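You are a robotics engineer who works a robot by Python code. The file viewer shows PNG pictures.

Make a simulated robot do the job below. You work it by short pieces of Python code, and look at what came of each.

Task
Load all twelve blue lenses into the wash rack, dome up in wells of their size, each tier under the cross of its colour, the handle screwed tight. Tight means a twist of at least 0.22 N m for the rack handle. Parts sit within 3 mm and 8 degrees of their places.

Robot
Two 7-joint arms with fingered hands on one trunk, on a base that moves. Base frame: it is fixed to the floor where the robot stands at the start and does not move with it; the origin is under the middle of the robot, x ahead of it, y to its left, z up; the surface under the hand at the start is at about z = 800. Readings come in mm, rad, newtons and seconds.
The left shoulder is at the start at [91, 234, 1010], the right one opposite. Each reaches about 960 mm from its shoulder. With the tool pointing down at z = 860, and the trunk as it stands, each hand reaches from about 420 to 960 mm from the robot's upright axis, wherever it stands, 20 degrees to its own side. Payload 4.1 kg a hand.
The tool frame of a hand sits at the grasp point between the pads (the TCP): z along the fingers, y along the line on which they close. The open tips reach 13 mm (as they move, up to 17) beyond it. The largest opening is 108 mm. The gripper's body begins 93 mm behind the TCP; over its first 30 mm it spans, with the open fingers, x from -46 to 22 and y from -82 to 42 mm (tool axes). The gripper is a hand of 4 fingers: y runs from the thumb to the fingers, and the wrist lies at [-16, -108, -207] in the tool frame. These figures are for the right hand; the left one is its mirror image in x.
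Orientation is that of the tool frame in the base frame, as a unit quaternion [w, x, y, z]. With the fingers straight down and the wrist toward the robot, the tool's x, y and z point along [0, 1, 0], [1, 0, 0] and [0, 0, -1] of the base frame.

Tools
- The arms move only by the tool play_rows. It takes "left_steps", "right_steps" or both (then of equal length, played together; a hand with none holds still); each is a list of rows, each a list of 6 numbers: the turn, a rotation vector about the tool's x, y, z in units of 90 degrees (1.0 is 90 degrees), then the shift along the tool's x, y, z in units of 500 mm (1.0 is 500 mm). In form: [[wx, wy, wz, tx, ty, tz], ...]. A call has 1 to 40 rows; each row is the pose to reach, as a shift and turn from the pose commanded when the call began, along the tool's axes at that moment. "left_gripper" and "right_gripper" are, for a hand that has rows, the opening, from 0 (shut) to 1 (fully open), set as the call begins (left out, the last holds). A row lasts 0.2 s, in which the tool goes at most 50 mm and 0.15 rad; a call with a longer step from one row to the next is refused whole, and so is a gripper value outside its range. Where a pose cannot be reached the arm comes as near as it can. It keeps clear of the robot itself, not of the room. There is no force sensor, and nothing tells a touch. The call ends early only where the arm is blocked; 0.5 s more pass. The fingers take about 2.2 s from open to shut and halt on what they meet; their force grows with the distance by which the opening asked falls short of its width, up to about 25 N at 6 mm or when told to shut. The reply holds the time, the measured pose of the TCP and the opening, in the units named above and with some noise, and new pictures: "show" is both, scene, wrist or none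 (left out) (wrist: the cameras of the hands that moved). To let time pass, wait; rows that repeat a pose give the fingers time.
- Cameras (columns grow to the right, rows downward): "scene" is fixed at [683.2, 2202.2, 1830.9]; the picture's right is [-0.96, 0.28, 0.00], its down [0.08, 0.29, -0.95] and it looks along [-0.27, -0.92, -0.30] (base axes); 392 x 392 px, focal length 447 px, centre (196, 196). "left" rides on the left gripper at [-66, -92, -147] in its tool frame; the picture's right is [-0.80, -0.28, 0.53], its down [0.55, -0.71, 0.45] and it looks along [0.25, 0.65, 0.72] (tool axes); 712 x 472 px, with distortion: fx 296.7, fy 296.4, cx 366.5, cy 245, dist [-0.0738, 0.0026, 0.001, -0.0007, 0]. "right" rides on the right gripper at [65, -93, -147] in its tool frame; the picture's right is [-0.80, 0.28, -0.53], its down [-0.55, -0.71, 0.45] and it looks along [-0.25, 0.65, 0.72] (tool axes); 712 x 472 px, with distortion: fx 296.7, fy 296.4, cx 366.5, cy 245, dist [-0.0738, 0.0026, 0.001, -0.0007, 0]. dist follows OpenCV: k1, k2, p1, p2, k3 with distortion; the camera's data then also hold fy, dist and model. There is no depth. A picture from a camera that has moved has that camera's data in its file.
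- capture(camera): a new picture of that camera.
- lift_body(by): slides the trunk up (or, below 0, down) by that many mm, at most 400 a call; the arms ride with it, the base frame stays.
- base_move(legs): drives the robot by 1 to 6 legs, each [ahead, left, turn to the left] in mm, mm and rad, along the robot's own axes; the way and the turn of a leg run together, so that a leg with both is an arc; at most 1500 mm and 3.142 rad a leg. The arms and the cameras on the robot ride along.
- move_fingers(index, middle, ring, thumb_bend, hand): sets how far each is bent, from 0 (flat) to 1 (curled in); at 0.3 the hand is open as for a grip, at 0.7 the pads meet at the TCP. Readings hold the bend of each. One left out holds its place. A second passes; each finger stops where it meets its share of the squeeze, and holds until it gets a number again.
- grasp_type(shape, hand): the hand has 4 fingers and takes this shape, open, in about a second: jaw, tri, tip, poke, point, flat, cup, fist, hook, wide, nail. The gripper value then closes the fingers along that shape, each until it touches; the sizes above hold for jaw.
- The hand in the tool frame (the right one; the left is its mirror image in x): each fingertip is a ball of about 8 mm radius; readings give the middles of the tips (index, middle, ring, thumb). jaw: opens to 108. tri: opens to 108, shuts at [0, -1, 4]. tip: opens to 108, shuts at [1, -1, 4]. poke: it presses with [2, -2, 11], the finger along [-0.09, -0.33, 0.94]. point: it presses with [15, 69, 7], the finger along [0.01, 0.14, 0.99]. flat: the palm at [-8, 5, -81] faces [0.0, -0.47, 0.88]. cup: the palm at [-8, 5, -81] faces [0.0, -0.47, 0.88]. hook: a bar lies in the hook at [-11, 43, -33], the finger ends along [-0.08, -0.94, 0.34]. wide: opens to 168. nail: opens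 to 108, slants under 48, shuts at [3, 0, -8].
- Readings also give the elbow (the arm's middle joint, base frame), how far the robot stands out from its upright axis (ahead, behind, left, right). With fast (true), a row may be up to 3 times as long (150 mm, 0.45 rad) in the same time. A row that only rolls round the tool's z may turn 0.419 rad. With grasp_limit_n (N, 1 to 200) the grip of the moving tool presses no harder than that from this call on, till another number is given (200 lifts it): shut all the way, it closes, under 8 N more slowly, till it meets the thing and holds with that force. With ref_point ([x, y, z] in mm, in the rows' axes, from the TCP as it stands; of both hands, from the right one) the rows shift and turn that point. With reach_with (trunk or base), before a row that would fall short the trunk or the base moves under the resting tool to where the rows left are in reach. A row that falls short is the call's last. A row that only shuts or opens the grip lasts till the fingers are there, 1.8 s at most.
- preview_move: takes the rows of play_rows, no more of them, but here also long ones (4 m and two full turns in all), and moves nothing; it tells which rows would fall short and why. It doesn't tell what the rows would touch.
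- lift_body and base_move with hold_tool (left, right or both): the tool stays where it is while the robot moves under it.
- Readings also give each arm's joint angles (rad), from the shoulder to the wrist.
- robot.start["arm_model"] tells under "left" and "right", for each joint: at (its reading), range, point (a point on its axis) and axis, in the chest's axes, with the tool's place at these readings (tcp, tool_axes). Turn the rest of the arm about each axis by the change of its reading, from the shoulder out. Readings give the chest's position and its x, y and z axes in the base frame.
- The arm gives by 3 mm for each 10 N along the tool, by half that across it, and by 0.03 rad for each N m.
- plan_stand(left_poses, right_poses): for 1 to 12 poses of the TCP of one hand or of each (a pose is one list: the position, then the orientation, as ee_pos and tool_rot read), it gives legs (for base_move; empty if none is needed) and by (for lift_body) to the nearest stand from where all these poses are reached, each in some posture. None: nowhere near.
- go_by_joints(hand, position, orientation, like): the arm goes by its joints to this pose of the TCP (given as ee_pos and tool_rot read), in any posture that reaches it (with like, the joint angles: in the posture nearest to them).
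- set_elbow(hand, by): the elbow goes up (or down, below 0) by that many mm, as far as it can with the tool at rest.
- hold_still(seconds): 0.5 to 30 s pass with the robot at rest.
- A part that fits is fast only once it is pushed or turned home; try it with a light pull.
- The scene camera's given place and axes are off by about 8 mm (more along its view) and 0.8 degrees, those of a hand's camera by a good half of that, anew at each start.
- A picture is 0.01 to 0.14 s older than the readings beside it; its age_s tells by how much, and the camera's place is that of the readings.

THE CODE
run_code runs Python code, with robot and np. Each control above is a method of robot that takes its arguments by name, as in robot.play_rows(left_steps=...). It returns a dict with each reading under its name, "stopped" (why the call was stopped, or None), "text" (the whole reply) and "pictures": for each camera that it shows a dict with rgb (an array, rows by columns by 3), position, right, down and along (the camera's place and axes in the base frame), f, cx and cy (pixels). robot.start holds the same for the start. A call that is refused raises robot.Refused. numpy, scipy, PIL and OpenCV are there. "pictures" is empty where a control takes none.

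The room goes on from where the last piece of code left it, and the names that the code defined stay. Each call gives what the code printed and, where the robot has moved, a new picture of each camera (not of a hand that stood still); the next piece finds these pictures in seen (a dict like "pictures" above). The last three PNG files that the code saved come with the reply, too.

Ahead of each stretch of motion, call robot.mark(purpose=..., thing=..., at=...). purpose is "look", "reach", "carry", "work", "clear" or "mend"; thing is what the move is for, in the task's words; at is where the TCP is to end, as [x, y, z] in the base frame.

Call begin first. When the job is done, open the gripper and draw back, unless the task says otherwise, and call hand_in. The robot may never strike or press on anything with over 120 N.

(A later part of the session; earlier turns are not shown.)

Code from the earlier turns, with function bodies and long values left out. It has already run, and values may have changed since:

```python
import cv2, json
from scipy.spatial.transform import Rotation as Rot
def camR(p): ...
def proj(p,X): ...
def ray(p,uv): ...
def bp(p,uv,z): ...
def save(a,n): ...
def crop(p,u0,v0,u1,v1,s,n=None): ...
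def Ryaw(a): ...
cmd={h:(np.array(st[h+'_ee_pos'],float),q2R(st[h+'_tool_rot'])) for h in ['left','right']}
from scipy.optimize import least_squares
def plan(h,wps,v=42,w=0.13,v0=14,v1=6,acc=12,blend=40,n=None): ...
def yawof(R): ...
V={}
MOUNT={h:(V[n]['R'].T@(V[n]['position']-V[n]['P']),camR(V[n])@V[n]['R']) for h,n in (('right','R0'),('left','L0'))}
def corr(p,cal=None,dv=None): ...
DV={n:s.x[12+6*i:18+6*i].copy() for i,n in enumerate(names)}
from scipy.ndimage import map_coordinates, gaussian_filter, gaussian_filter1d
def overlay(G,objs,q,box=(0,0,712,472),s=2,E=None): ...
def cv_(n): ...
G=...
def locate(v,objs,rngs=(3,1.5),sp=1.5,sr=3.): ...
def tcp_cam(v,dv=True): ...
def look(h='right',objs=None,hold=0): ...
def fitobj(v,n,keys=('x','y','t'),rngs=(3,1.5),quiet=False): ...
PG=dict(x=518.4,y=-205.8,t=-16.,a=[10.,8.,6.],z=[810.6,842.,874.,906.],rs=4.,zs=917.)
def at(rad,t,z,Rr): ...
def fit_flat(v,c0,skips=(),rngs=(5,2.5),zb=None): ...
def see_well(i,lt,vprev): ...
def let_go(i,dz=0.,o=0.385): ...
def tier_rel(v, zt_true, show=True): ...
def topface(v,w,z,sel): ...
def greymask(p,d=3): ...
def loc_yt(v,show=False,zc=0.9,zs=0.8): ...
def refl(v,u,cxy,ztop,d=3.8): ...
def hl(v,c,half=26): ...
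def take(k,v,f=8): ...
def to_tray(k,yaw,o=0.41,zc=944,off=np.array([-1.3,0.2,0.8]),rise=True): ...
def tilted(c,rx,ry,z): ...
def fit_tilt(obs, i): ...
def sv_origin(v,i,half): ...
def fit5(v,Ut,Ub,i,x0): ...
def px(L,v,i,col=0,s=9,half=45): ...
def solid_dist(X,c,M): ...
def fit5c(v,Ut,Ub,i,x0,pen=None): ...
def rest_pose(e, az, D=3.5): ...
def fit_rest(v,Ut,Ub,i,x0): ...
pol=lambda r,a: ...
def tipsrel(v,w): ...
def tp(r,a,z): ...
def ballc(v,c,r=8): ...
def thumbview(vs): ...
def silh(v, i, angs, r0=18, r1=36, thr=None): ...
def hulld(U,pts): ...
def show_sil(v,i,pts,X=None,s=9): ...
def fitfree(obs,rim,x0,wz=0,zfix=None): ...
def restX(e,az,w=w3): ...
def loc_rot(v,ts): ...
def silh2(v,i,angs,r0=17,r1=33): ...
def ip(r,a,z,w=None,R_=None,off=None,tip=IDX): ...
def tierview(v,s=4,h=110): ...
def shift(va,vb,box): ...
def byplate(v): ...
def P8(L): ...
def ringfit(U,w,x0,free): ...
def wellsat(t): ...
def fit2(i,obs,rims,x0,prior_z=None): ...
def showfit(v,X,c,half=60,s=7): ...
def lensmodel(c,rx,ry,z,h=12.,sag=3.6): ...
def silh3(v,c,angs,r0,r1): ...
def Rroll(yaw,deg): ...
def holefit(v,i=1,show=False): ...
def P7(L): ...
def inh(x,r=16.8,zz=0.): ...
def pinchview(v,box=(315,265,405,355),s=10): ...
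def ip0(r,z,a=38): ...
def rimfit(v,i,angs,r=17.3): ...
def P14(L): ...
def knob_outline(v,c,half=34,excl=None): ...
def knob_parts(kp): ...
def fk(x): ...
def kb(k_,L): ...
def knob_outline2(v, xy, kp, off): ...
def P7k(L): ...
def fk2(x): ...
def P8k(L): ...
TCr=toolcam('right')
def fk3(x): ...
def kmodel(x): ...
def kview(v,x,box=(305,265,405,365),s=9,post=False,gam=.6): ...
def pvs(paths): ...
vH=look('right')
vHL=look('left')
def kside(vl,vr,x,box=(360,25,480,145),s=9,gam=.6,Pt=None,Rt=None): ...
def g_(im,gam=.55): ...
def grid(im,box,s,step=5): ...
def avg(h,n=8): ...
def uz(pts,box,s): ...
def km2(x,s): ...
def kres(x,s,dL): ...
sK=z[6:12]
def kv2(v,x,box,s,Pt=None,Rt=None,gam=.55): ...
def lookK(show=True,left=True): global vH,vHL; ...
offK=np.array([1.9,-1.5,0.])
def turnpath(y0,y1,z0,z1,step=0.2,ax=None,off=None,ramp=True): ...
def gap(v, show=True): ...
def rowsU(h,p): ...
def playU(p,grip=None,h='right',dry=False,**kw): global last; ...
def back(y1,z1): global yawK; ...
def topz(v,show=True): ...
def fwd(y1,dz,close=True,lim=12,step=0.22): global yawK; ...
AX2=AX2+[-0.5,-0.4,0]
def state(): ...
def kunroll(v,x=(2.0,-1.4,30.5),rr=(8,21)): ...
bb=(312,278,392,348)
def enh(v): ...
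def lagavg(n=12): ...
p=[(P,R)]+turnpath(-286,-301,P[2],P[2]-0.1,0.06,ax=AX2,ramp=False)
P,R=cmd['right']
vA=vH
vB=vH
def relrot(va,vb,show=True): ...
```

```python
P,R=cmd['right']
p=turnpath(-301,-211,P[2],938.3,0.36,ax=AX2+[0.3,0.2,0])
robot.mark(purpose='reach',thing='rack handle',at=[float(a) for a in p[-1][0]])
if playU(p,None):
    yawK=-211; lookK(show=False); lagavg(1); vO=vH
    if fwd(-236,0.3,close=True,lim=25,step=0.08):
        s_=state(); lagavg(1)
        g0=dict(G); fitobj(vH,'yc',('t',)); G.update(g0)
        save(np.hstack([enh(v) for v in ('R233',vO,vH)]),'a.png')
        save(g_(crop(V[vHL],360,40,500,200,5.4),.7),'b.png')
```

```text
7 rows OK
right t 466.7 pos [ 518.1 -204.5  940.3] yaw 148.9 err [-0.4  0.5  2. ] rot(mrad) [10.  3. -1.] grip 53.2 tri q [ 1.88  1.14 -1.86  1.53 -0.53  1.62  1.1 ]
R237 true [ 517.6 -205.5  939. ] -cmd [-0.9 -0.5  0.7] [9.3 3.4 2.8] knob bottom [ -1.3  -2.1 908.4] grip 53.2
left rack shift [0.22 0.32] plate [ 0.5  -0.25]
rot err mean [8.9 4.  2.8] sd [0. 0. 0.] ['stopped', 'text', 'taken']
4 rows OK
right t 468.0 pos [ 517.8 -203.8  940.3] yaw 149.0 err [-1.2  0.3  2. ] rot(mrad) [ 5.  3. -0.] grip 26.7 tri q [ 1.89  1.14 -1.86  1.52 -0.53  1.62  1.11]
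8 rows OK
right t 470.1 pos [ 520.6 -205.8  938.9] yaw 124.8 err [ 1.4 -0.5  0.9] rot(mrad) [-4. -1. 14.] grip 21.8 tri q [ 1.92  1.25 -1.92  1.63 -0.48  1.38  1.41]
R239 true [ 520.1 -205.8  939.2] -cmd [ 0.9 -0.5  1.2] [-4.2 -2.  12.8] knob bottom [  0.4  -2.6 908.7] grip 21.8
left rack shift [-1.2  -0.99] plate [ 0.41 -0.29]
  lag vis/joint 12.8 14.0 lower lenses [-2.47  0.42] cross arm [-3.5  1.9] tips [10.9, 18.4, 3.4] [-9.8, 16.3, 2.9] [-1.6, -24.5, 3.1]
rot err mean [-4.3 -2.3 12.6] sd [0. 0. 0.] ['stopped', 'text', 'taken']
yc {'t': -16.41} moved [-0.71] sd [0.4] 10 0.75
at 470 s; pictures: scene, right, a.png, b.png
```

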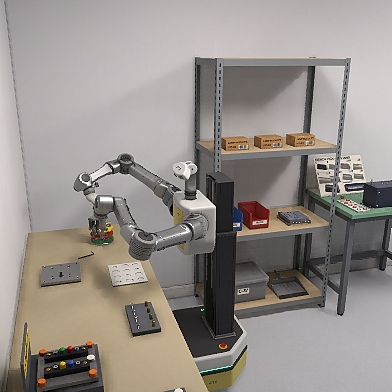

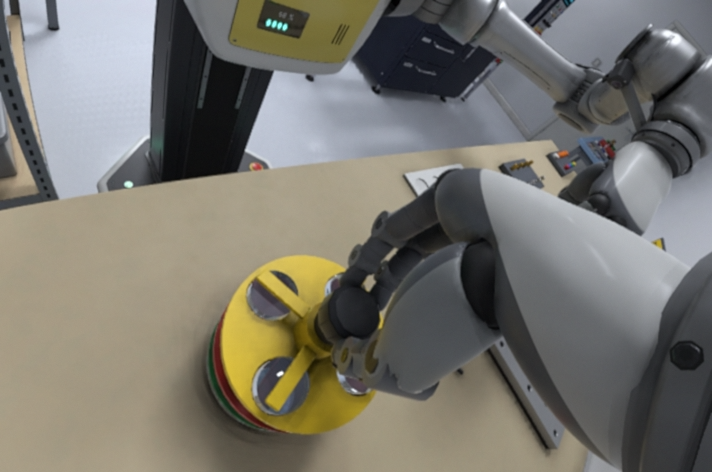

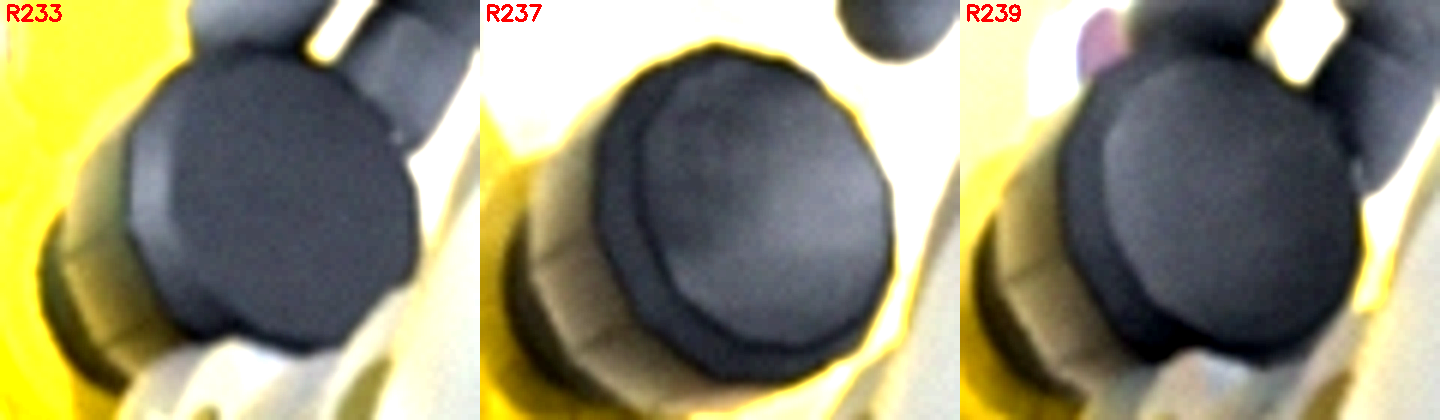

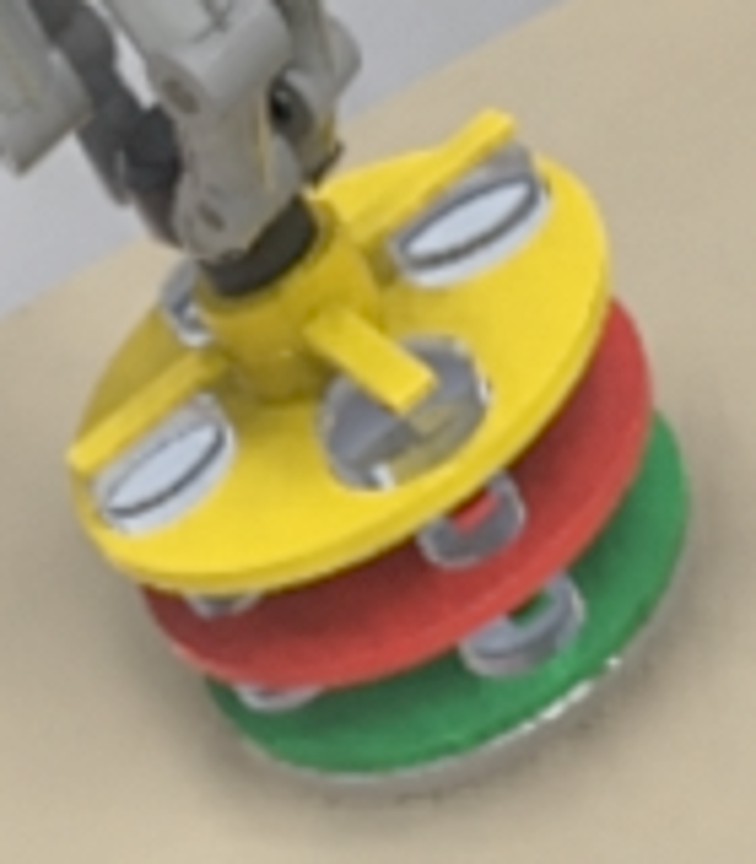

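```python
P,R=cmd['right']; vA=vH
robot.mark(purpose='clear',thing='rack handle',at=[float(P[0]),float(P[1]),1000.])
playU([(P,R),(P,R)],0.55)
lookK(show=False); vB=vH
relrot(vA,vB); lagavg(1)
print('left shift rack on release',shift('L240',vHL,(375,120,490,190)))
save(np.hstack([enh(vA),enh(vB)]),'a.png')
save(np.hstack([g_(crop(V[v],360,35,500,200,5.4),.7) for v in ('L236',vHL)]),'b.png')
```

```text
2 rows OK
right t 471.8 pos [ 518.7 -205.9  939.5] yaw 124.2 err [-0.5 -0.6  1.5] rot(mrad) [-5.  3.  3.] grip 58.8 tri q [ 1.92  1.25 -1.92  1.63 -0.48  1.37  1.42]
R241 true [ 517.9 -205.8  940. ] -cmd [-1.3 -0.6  2. ] [-1.1  0.4  3.3] knob bottom [ -1.9  -2.6 909.5] grip 58.8
left rack shift [-1.56 -0.54] plate [ 0.41 -0.21]
37 11 hand moved mm [-2.61 -0.55 -0.35] turned mrad [  1.2  -3.4 -11.7] sd [0.4 0.2 0.6 0.4 7.1 0.3] 1.79
rot err mean [-1.3  0.2  3.2] sd [0. 0. 0.] ['stopped', 'text', 'taken']
left shift rack on release [-0.31  0.35]
at 472 s; pictures: scene, right, a.png, b.png
```

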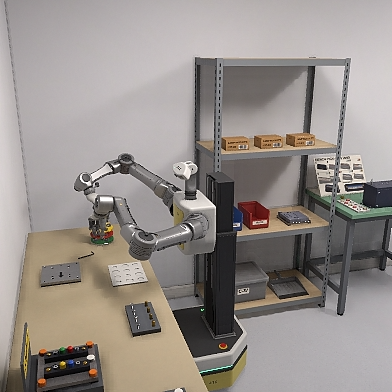

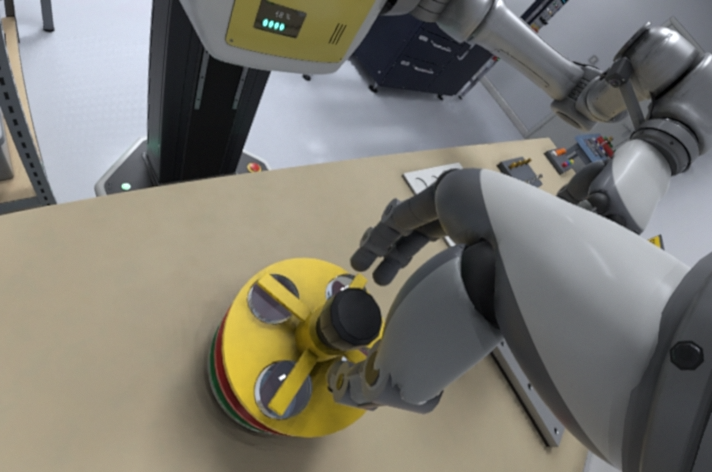

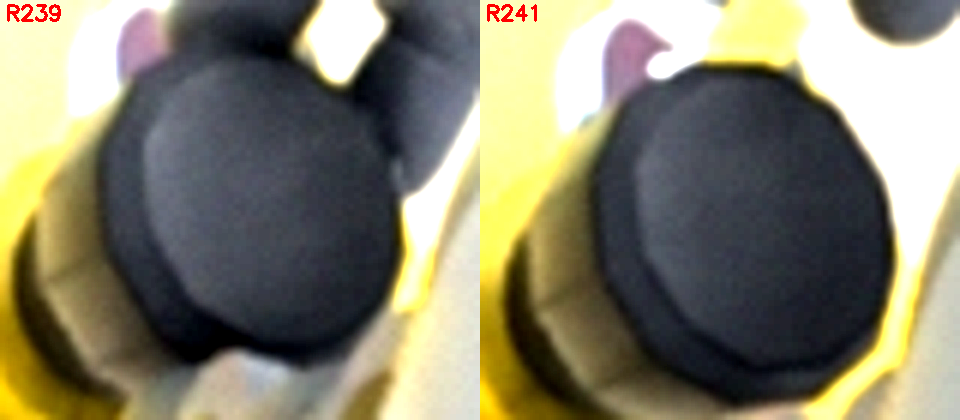

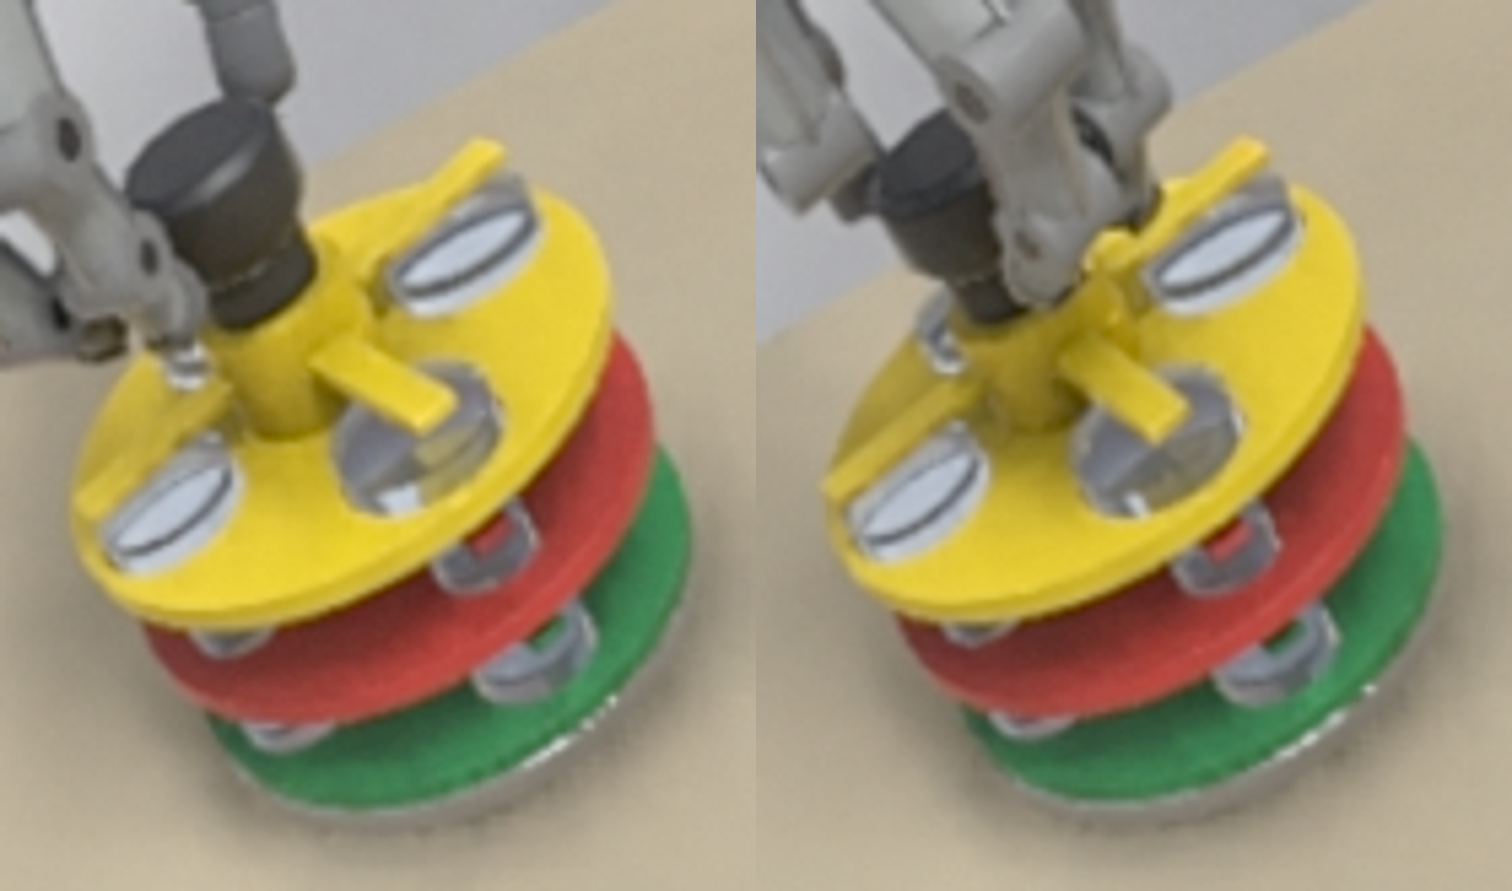

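```python
gS=dict(G)
v=vH; m2=np.zeros((472,712),np.uint8); cv2.fillPoly(m2,[np.array([(312,322),(328,290),(345,280),(348,250),(380,195),(440,160),(712,160),(712,472),(440,420),(325,395),(322,352)])],1); V[v]['mask']=m2
best=None
for dt in (-2,-4,-6):
    G.update(gS); G['yt_t']=-16.6+dt; G['yc_t']=-17.4+dt; DV[v]=np.zeros(6)
    for it in range(3):
        locate(v,['yt','yc'],rngs=(4,2) if it==0 else (2,1.5),sp=3.); fitobj(v,'yc',('t',),quiet=True); fitobj(v,'yt',('t',),quiet=True)
    Pt,Rt=tcp_cam(v); print(dt,round(G['yt_t'],1),round(G['yc_t'],1),'knob in tool',(Rt.T@(np.r_[PG['x'],PG['y'],909]-Pt)).round(1),'off world',(Pt+Rt@offK-[PG['x'],PG['y'],0]).round(1))
V[v]['Pt'],V[v]['Rt']=Pt,Rt
save(overlay(G,['yt','yc'],cv_(v),(200,250,400,445),5),'a.png')
xk=np.r_[Rt.T@(np.r_[PG['x'],PG['y'],909]-Pt),0,0,50.]
save(kv2(v,xk,(295,275,395,365),9),'b.png')
```

```text
-2 -16.5 -21.6 knob in tool [ 3.5 -4.6 29.3] off world [ -0.5   3.5 938.3]
-4 -18.3 -21.6 knob in tool [ 3.5 -4.6 29.4] off world [ -0.5   3.5 938.4]
-6 -20.4 -21.6 knob in tool [ 3.5 -4.6 29.3] off world [ -0.5   3.5 938.3]
at 472 s; pictures: a.png, b.png
```

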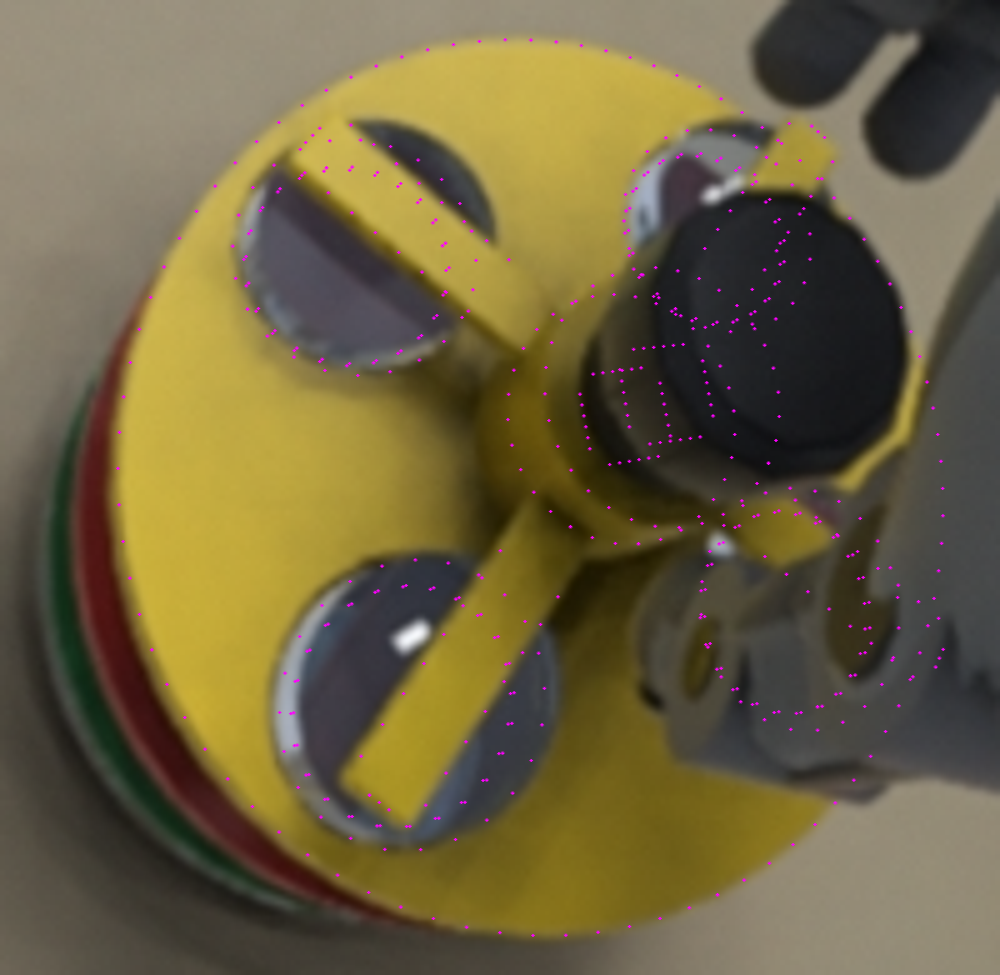

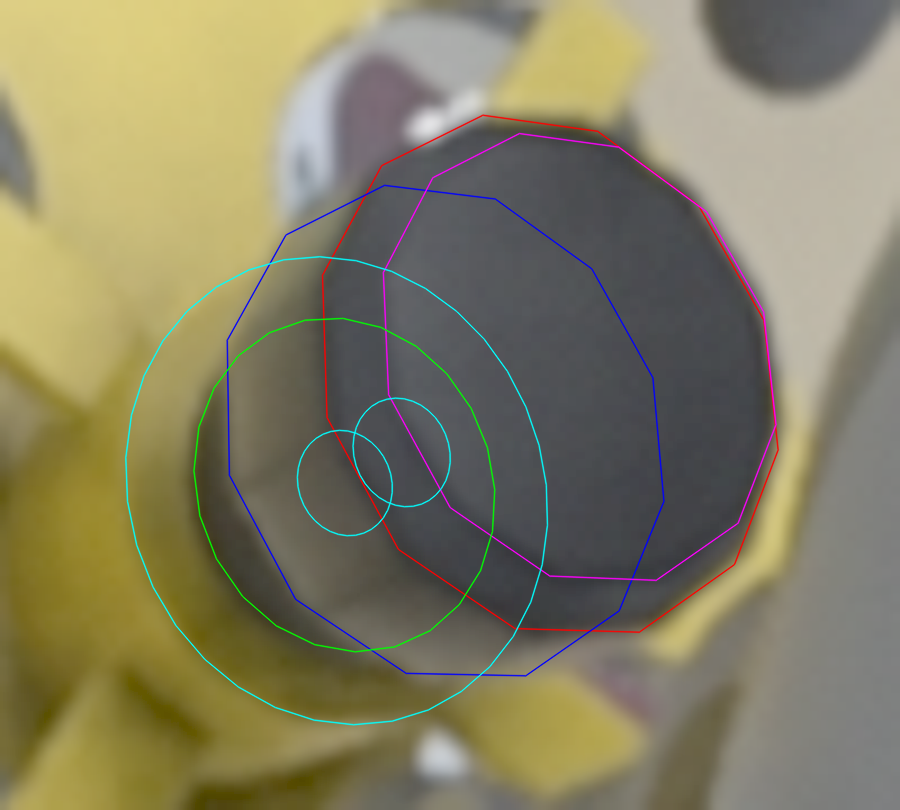

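```python
P,R=cmd['right']
AX3=AX2+[0.6,-3.2,0]
Pc=np.r_[(AX3-R@offK)[:2],P[2]+0.5]
robot.mark(purpose='reach',thing='rack handle',at=[float(a) for a in Pc])
if playU([(Pc,R)]*4,0.0,grasp_limit_n=25):
    p=[(Pc-[0,0,2],R),(Pc-[0,0,4],R)]
    n=6
    for i in range(1,n+1):
        t=i/n; R_=Ryaw(-236-20*t); p.append((np.r_[(AX3-R_@(offK+[1.5*t,0,0]))[:2],Pc[2]-4],R_))
    robot.mark(purpose='work',thing='rack handle',at=[float(a) for a in p[-1][0]])
    vO=vH; vOL=vHL
    if playU(p,None): yawK=-256
    s_=state(); lagavg(1)
    print('rack since',shift(vOL,vHL,(440,125,480,170))-shift(vOL,vHL,(235,385,350,470)))
    save(np.hstack([enh(v) for v in ('R239',vO,vH)]),'a.png')
    save(np.hstack([g_(crop(V[v],360,35,500,200,5.4),.7) for v in (vOL,vHL)]),'b.png')
```

```text
4 rows OK
right t 473.1 pos [ 519.1 -208.7  940.3] yaw 124.2 err [-0.7 -0.2  1.8] rot(mrad) [-5.  3.  3.] grip 28.8 tri q [ 1.92  1.26 -1.92  1.63 -0.48  1.38  1.42]
8 rows OK
right t 475.2 pos [ 519.2 -209.2  938.2] yaw 104.6 err [-2.8 -0.7  3.7] rot(mrad) [ 0.  0. 10.] grip 23.4 tri q [ 1.94  1.35 -1.94  1.73 -0.48  1.16  1.68]
R243 true [ 519.2 -209.2  938.2] -cmd [-2.8 -0.7  3.7] [3.4 2.9 9. ] knob bottom [ -1.4  -5.3 907.7] grip 23.4
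left rack shift [-1.64 -0.45] plate [ 0.31 -0.21]
  lag vis/joint 9.0 10.3 lower lenses [-2.89  0.94] cross arm [-4.41  2.81] tips [10.1, 18.9, 3.6] [-10.3, 20.0, 4.2] [-1.7, -24.1, 3.1]
rot err mean [3.5 3.1 9. ] sd [0. 0. 0.] ['stopped', 'text', 'taken']
rack since [-0.06999999  0.21000001]
at 475 s; pictures: scene, right, a.png, b.png
```

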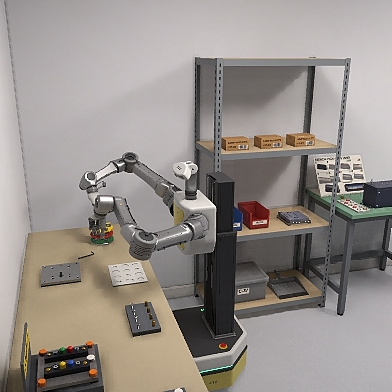

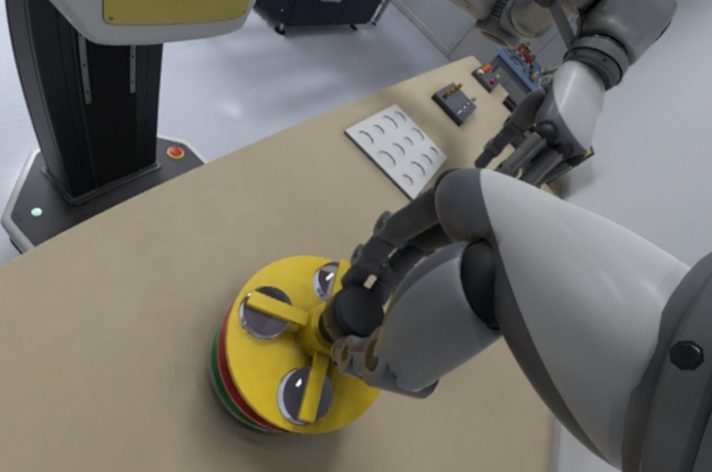

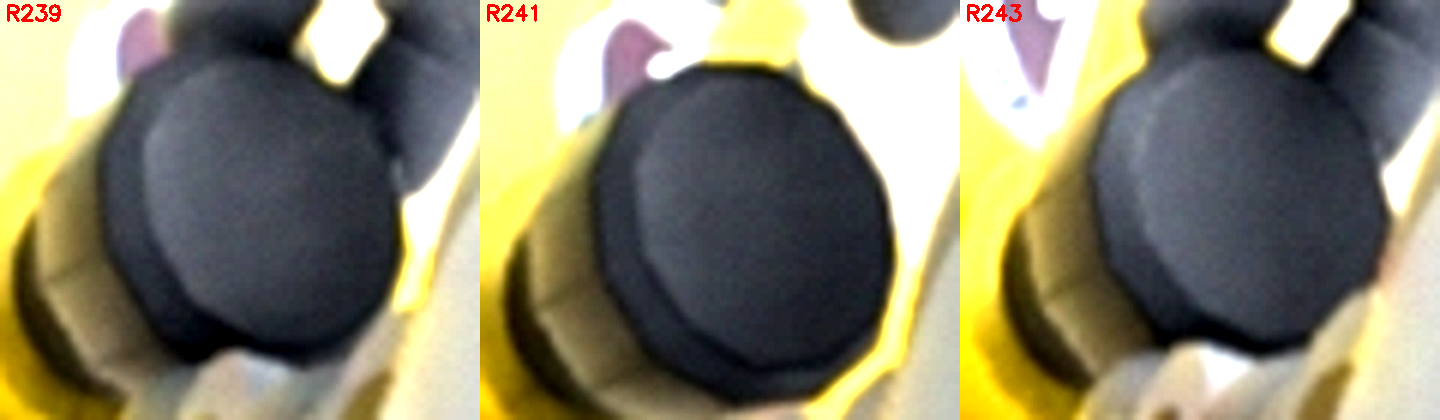

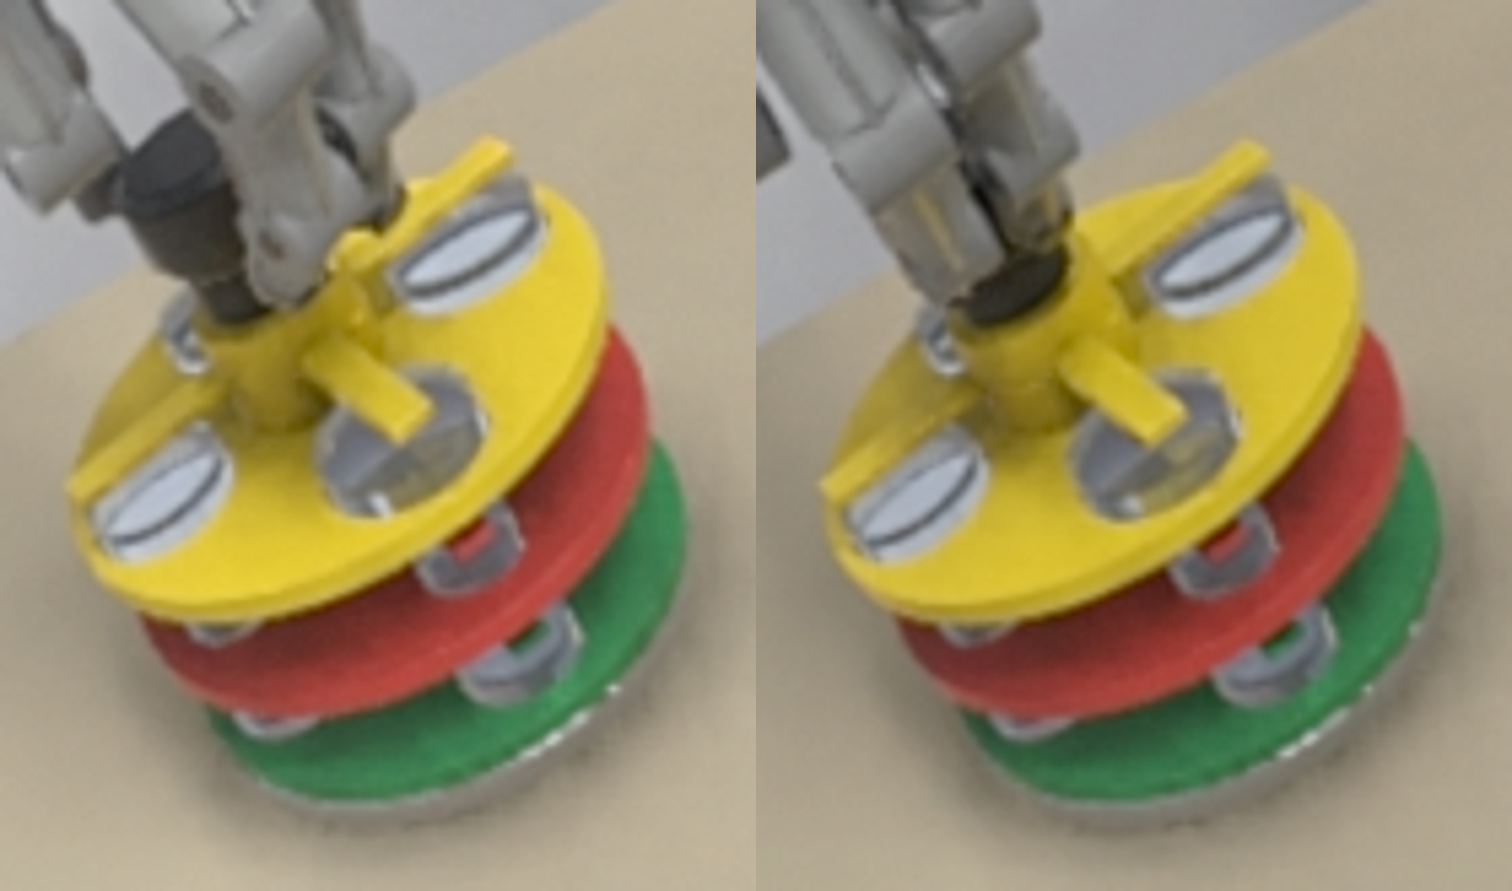

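```python
P,R=cmd['right']; vA=vH
robot.mark(purpose='clear',thing='rack handle',at=[float(P[0]),float(P[1]),1000.])
playU([(P,R),(P,R)],0.55)
lookK(show=False); vB=vH; lagavg(1)
def relrot2(va,vb):
    ga=cv2.cvtColor(V[va]['rgb'],cv2.COLOR_RGB2GRAY); gb=cv2.cvtColor(V[vb]['rgb'],cv2.COLOR_RGB2GRAY)
    mk=np.full(ga.shape,255,np.uint8); cv2.fillPoly(mk,[np.array([(300,322),(325,280),(335,250),(365,195),(430,150),(712,150),(712,472),(430,472),(320,400)])],0)
    pts=cv2.goodFeaturesToTrack(ga,400,0.005,5,mask=mk); p2,stt,_=cv2.calcOpticalFlowPyrLK(ga,gb,pts,None,winSize=(15,15),maxLevel=2); pb,st2,_=cv2.calcOpticalFlowPyrLK(gb,ga,p2,None,winSize=(15,15),maxLevel=2)
    ok=(stt[:,0]==1)&(np.linalg.norm(pb-pts,axis=2)[:,0]<.1); a,b=pts[ok,0].astype(float),p2[ok,0].astype(float)
    q=cv_(va); d=ray(q,a); d/=np.linalg.norm(d,axis=1)[:,None]
    Xt=bp(q,a,G['ZT']+8); Xr=bp(q,a,885.); on=(np.hypot(Xr[:,0]-PG['x'],Xr[:,1]-PG['y'])<75)&(d[:,2]<0)
    tb=(d[:,2]<0)&(Xt[:,0]>345)&(Xt[:,0]<930)&(Xt[:,1]<1000); dist=np.where(tb,np.linalg.norm(Xt-q['position'],axis=1),1000.); dist[on]=np.linalg.norm(Xr-q['position'],axis=1)[on]
    X=q['position']+d*dist[:,None]; P0=tcp_cam(va)[0]
    for keep,nm in ((~on,'room only'),(np.ones(len(X),bool),'with rack')):
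        def f(x): return np.r_[(proj(q,P0+(X[keep]-P0-x[:3])@Rot.from_rotvec(x[3:]*1e-3).as_matrix())-b[keep]).ravel(),x[:3]*.1]
        s=least_squares(f,np.zeros(6)); s=least_squares(f,s.x,loss='cauchy',f_scale=.2); sd=np.sqrt(np.diag(np.linalg.inv(s.jac.T@s.jac)))*.2
        print(va,vb,nm,keep.sum(),'moved',s.x[:3].round(2),'turned',s.x[3:].round(1),'sd z',sd[5].round(1),'res',np.median(abs(s.fun)).round(2))
for a_,b_ in (('R233','R235'),('R239','R241'),(vA,vB)): relrot2(a_,b_)
# knob angle in the open views from its outline
def kang(v):
    img=V[v]['rgb'].astype(float); lum=np.log(img.sum(2)+20); best=None
    c0=uz([(270,215)],bb,6)[0]
    an=np.radians(np.arange(-125,50,3)); rs=np.arange(18,34,.1); pts=[]
    for a in an:
        U=c0+rs[:,None]*np.r_[np.cos(a),np.sin(a)]; pr=map_coordinates(lum,[U[:,1],U[:,0]],order=1); g=gaussian_filter1d(pr,6,order=1)
        if g.max()>0.012: pts.append(U[g.argmax()])
    pts=np.array(pts)
    for a0 in (30,37,45,52):
        def f(x):
            m_=km2(np.r_[x[0],x[1],x[2],0,0,x[3]],sK); return np.r_[hulld(proj(TCr,np.vstack([m_['r3'],m_['r4'],m_['r2']])),pts)/.2,(x[2]-30)/1.]
        s=least_squares(f,[2,-2,30,a0],loss='cauchy')
        if best is None or s.cost<best.cost: best=s
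    y=yawof(V[v]['R']); x=best.x
    print(v,'centre',x[:3].round(1),'angle in hand',round(x[3]%30,1),'hand yaw',round(y,1),'knob angle in room (cw, mod 30)',round((x[3]-y)%30,1),'cost',round(best.cost,1),len(pts))
    return x
ks=[(v,kang(v)) for v in ('R235','R237','R241',vB)]
save(np.hstack([kv2(v,np.r_[x[:3],0,0,x[3]],(312,278,392,348),6) for v,x in ks]),'a.png')
save(np.hstack([enh(v) for v,x in ks]),'b.png')
```

```text
2 rows OK
right t 476.9 pos [ 521.5 -209.   935.7] yaw 103.9 err [-0.5 -0.5  1.2] rot(mrad) [ 6.  1. -2.] grip 59.0 tri q [ 1.93  1.35 -1.95  1.73 -0.49  1.15  1.69]
R245 true [ 519.7 -209.8  935.8] -cmd [-2.3 -1.3  1.3] [ 5.6  3.3 -1. ] knob bottom [ -0.9  -5.8 905.3] grip 59.0
left rack shift [-1.43 -0.55] plate [ 0.48 -0.13]
rot err mean [ 5.2  2.5 -1. ] sd [0. 0. 0.] ['stopped', 'text', 'taken']
R233 R235 room only 122 moved [ 0.88 -0.21 -0.32] turned [ 1.1  0.9 -6.1] sd z 0.3 res 0.12
R233 R235 with rack 160 moved [ 0.41 -0.13 -0.37] turned [ 1.   0.3 -6.7] sd z 0.1 res 0.17
R239 R241 room only 188 moved [-1.25  3.54  4.57] turned [-4.4 -0.5 -9.1] sd z 0.5 res 0.39
R239 R241 with rack 208 moved [-2.03  0.02 -0.54] turned [  0.4   3.  -11.4] sd z 0.1 res 0.39
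R243 R245 room only 187 moved [ 2.55 -0.54 -3.77] turned [  3.2   2.1 -10. ] sd z 0.4 res 0.36
R243 R245 with rack 223 moved [ 1.08 -0.36 -2.64] turned [  1.5   0.2 -11.5] sd z 0.2 res 0.37
R235 centre [ 3.1 -1.8 29.7] angle in hand 23.3 hand yaw 59.0 knob angle in room (cw, mod 30) 24.2 cost 14.6 59
R237 centre [ 3.5 -2.3 29.9] angle in hand 25.4 hand yaw 148.9 knob angle in room (cw, mod 30) 26.5 cost 12.6 59
R241 centre [ 3.2 -4.2 29.7] angle in hand 14.7 hand yaw 124.2 knob angle in room (cw, mod 30) 10.5 cost 23.0 59
R245 centre [ 4.3 -1.7 25. ] angle in hand 10.7 hand yaw 103.9 knob angle in room (cw, mod 30) 26.8 cost 27.2 59
at 477 s; pictures: scene, right, a.png, b.png
```

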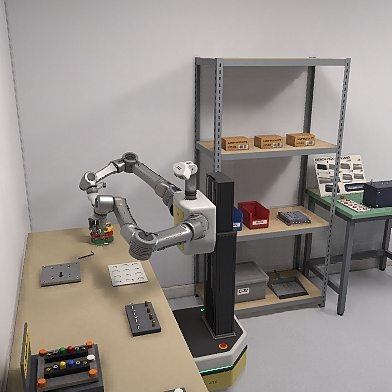

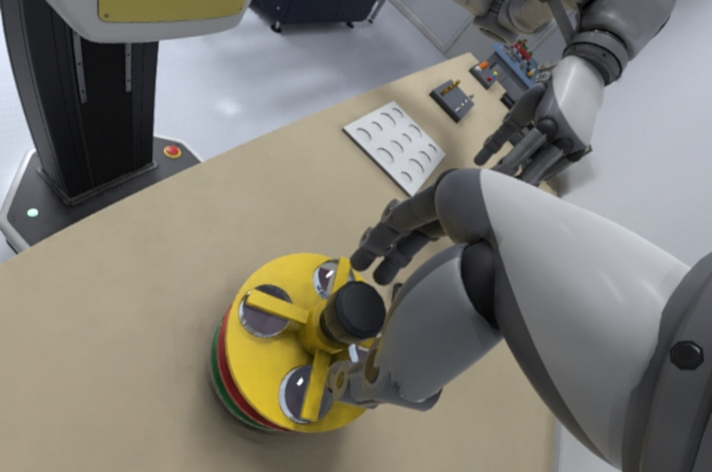

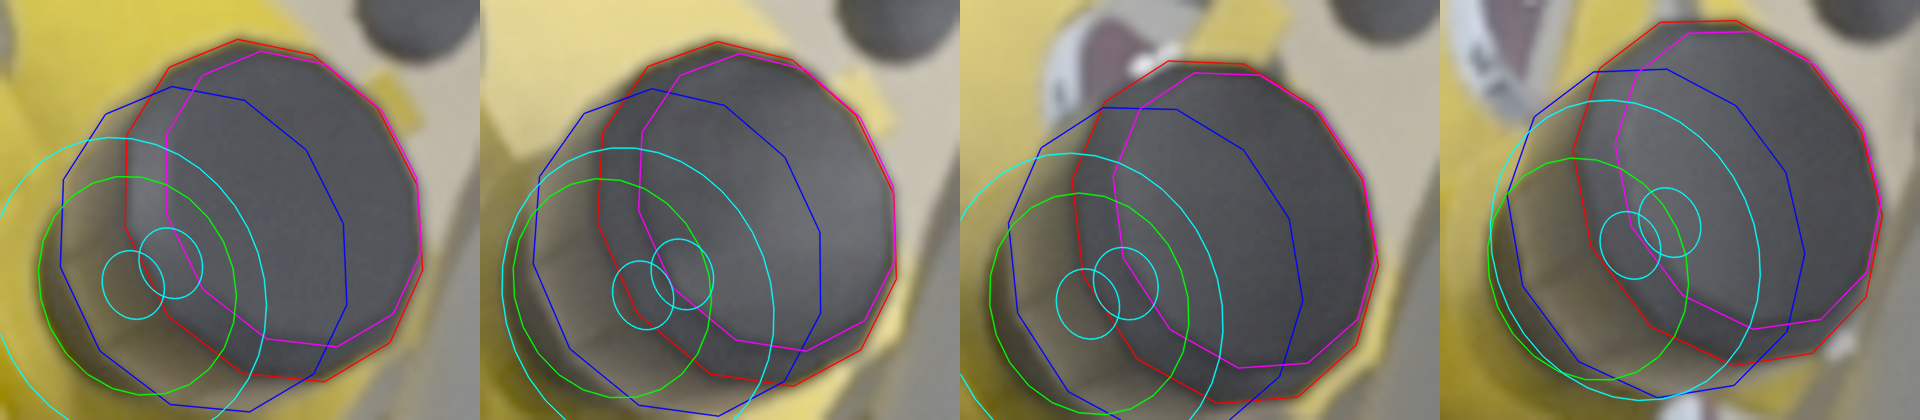

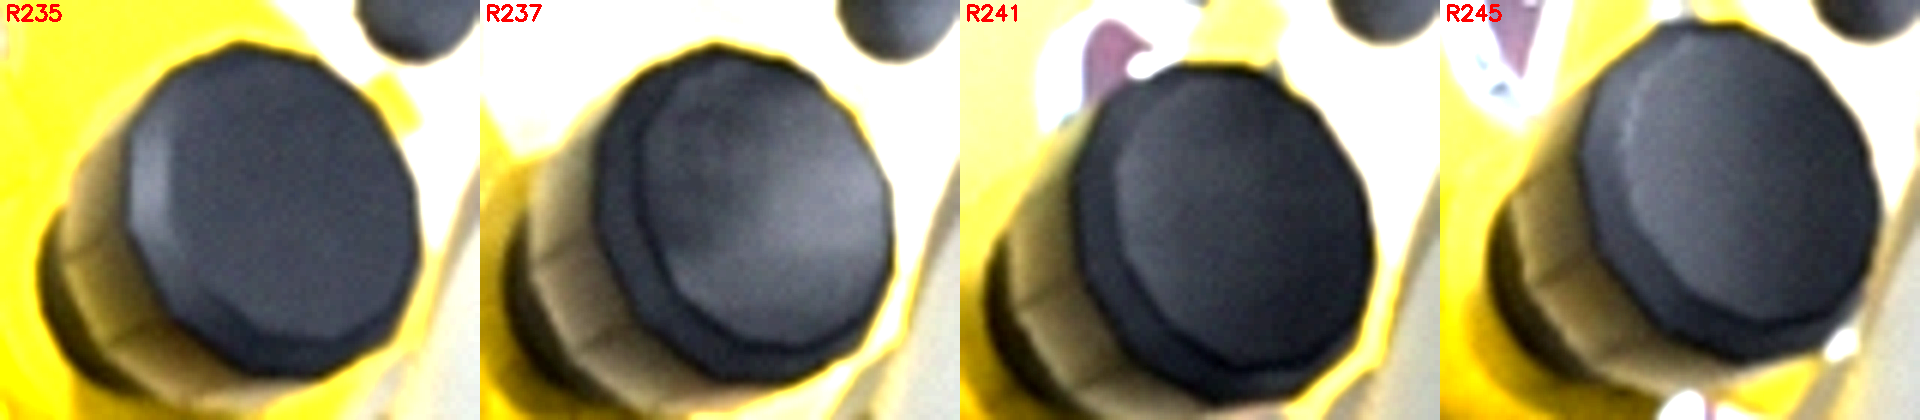

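```python
P,R=cmd['right']
end=np.array([520,-340,1020.])
for yw in (-256,-240):
    p=plan('right',[(np.r_[P[:2],990.],R),(end,Ryaw(yw))],v=36,v0=10,blend=20)
    if playU(p,dry=True) is False and 'every row' in robot.preview_move(right_steps=rowsU('right',p))['text']: break
print([ (a.round(0).tolist()) for a,b in p],yw)
robot.mark(purpose='clear',thing='rack handle',at=[float(a) for a in end])
playU(p,1.0)
vF=look('right'); vFL=look('left')
print('rack shift',shift(vHL,vFL,(375,120,490,190)))
save(g_(crop(V[vFL],350,30,510,205,7),.7),'a.png')
c=proj(cv_(vF),[[519,-208,870]])[0]; print(c)
bx=(int(max(0,c[0]-90)),int(max(0,c[1]-90)),int(min(712,c[0]+90)),int(min(472,c[1]+90)))
save(g_(crop(V[vF],*bx,7),.7),'b.png')
```

```text
8 rows OK
[[522.0, -208.0, 947.0], [522.0, -209.0, 971.0], [522.0, -228.0, 994.0], [521.0, -262.0, 1002.0], [521.0, -293.0, 1009.0], [520.0, -316.0, 1015.0], [520.0, -332.0, 1018.0], [520.0, -340.0, 1020.0]] -256
8 rows OK
right t 479.0 pos [ 515.5 -340.4 1021.9] yaw 103.9 err [-4.5 -0.4  1.9] rot(mrad) [ 4.  2. -2.] grip 105.6 tri q [ 2.04  1.52 -1.98  1.48 -0.48  1.55  1.56]
rack shift [ 0.3  -0.05]
[352.11648531 273.13458125]
at 479 s; pictures: scene, right, a.png, b.png
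```

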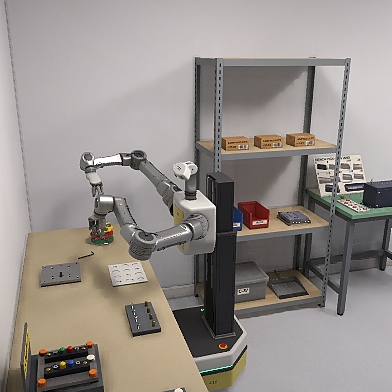

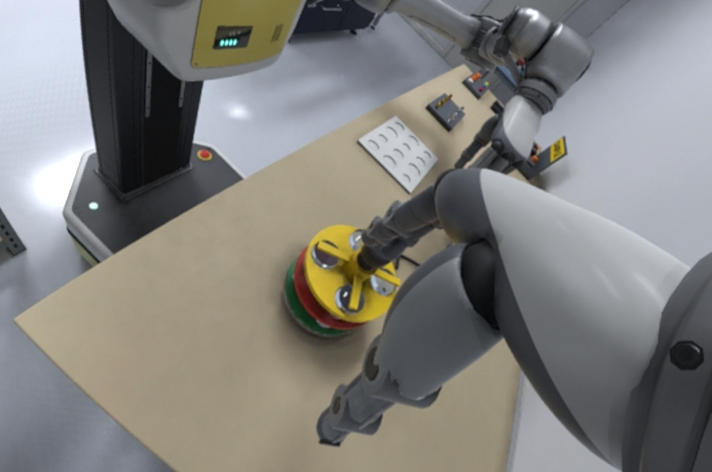

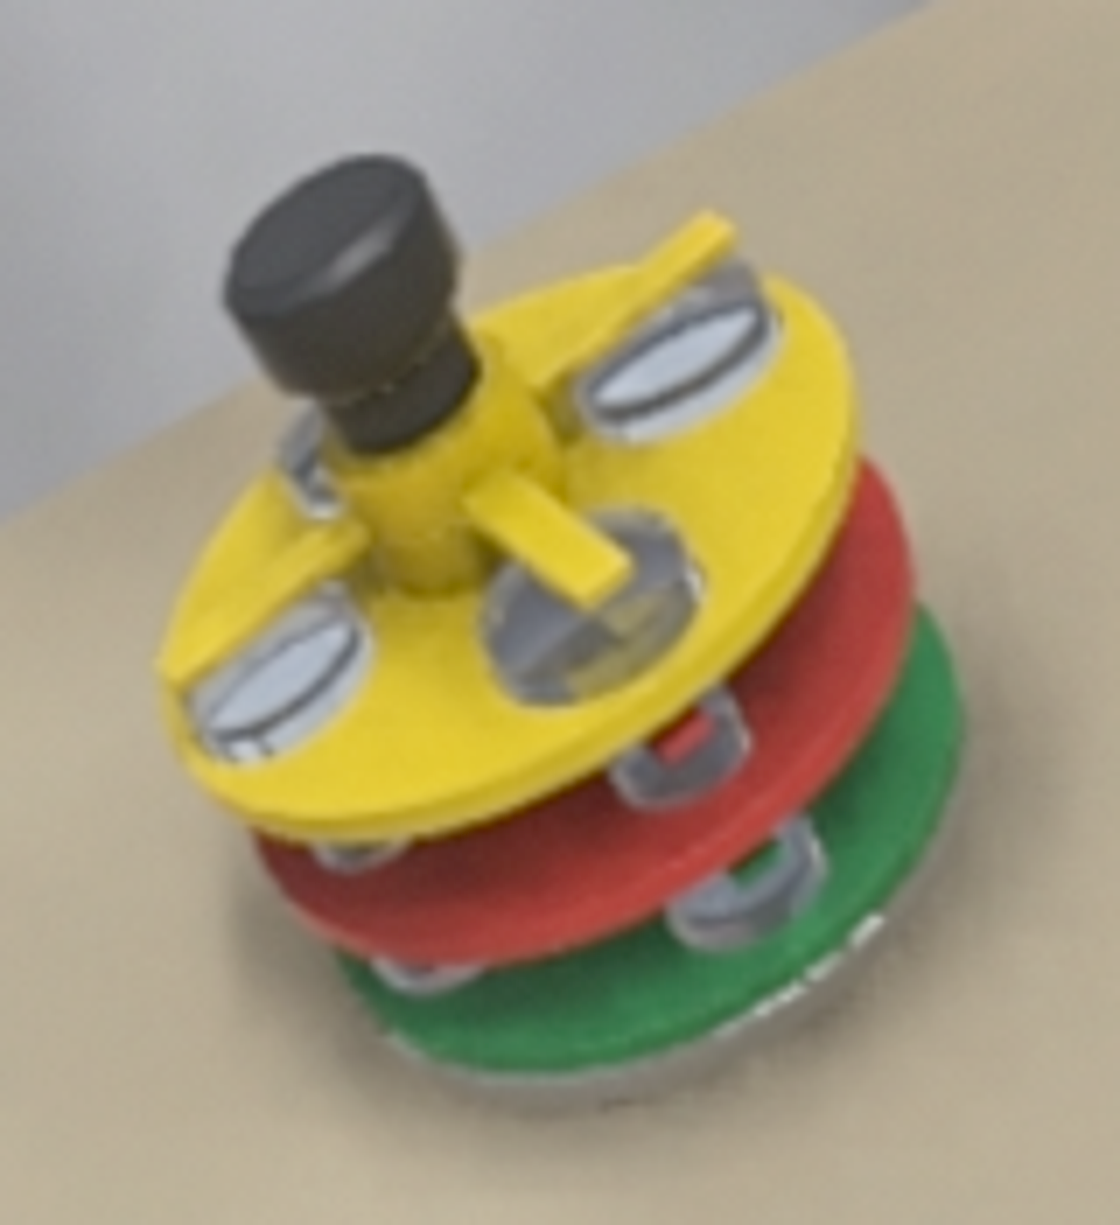

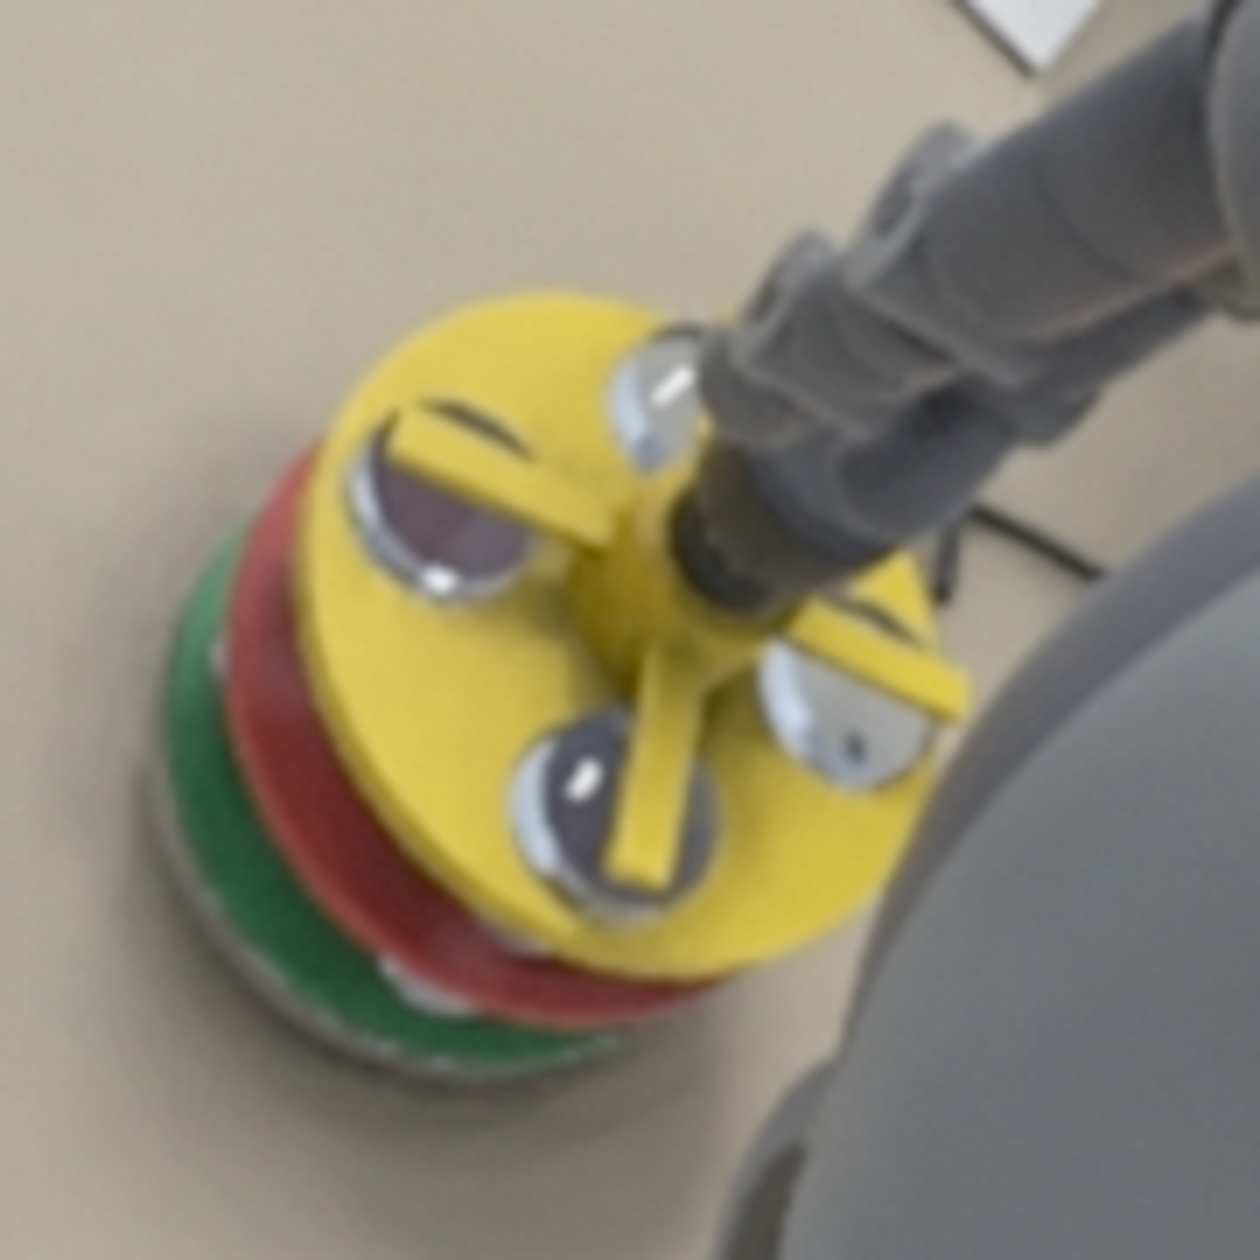

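Request:
hand_in()

```text
Handed in.
```

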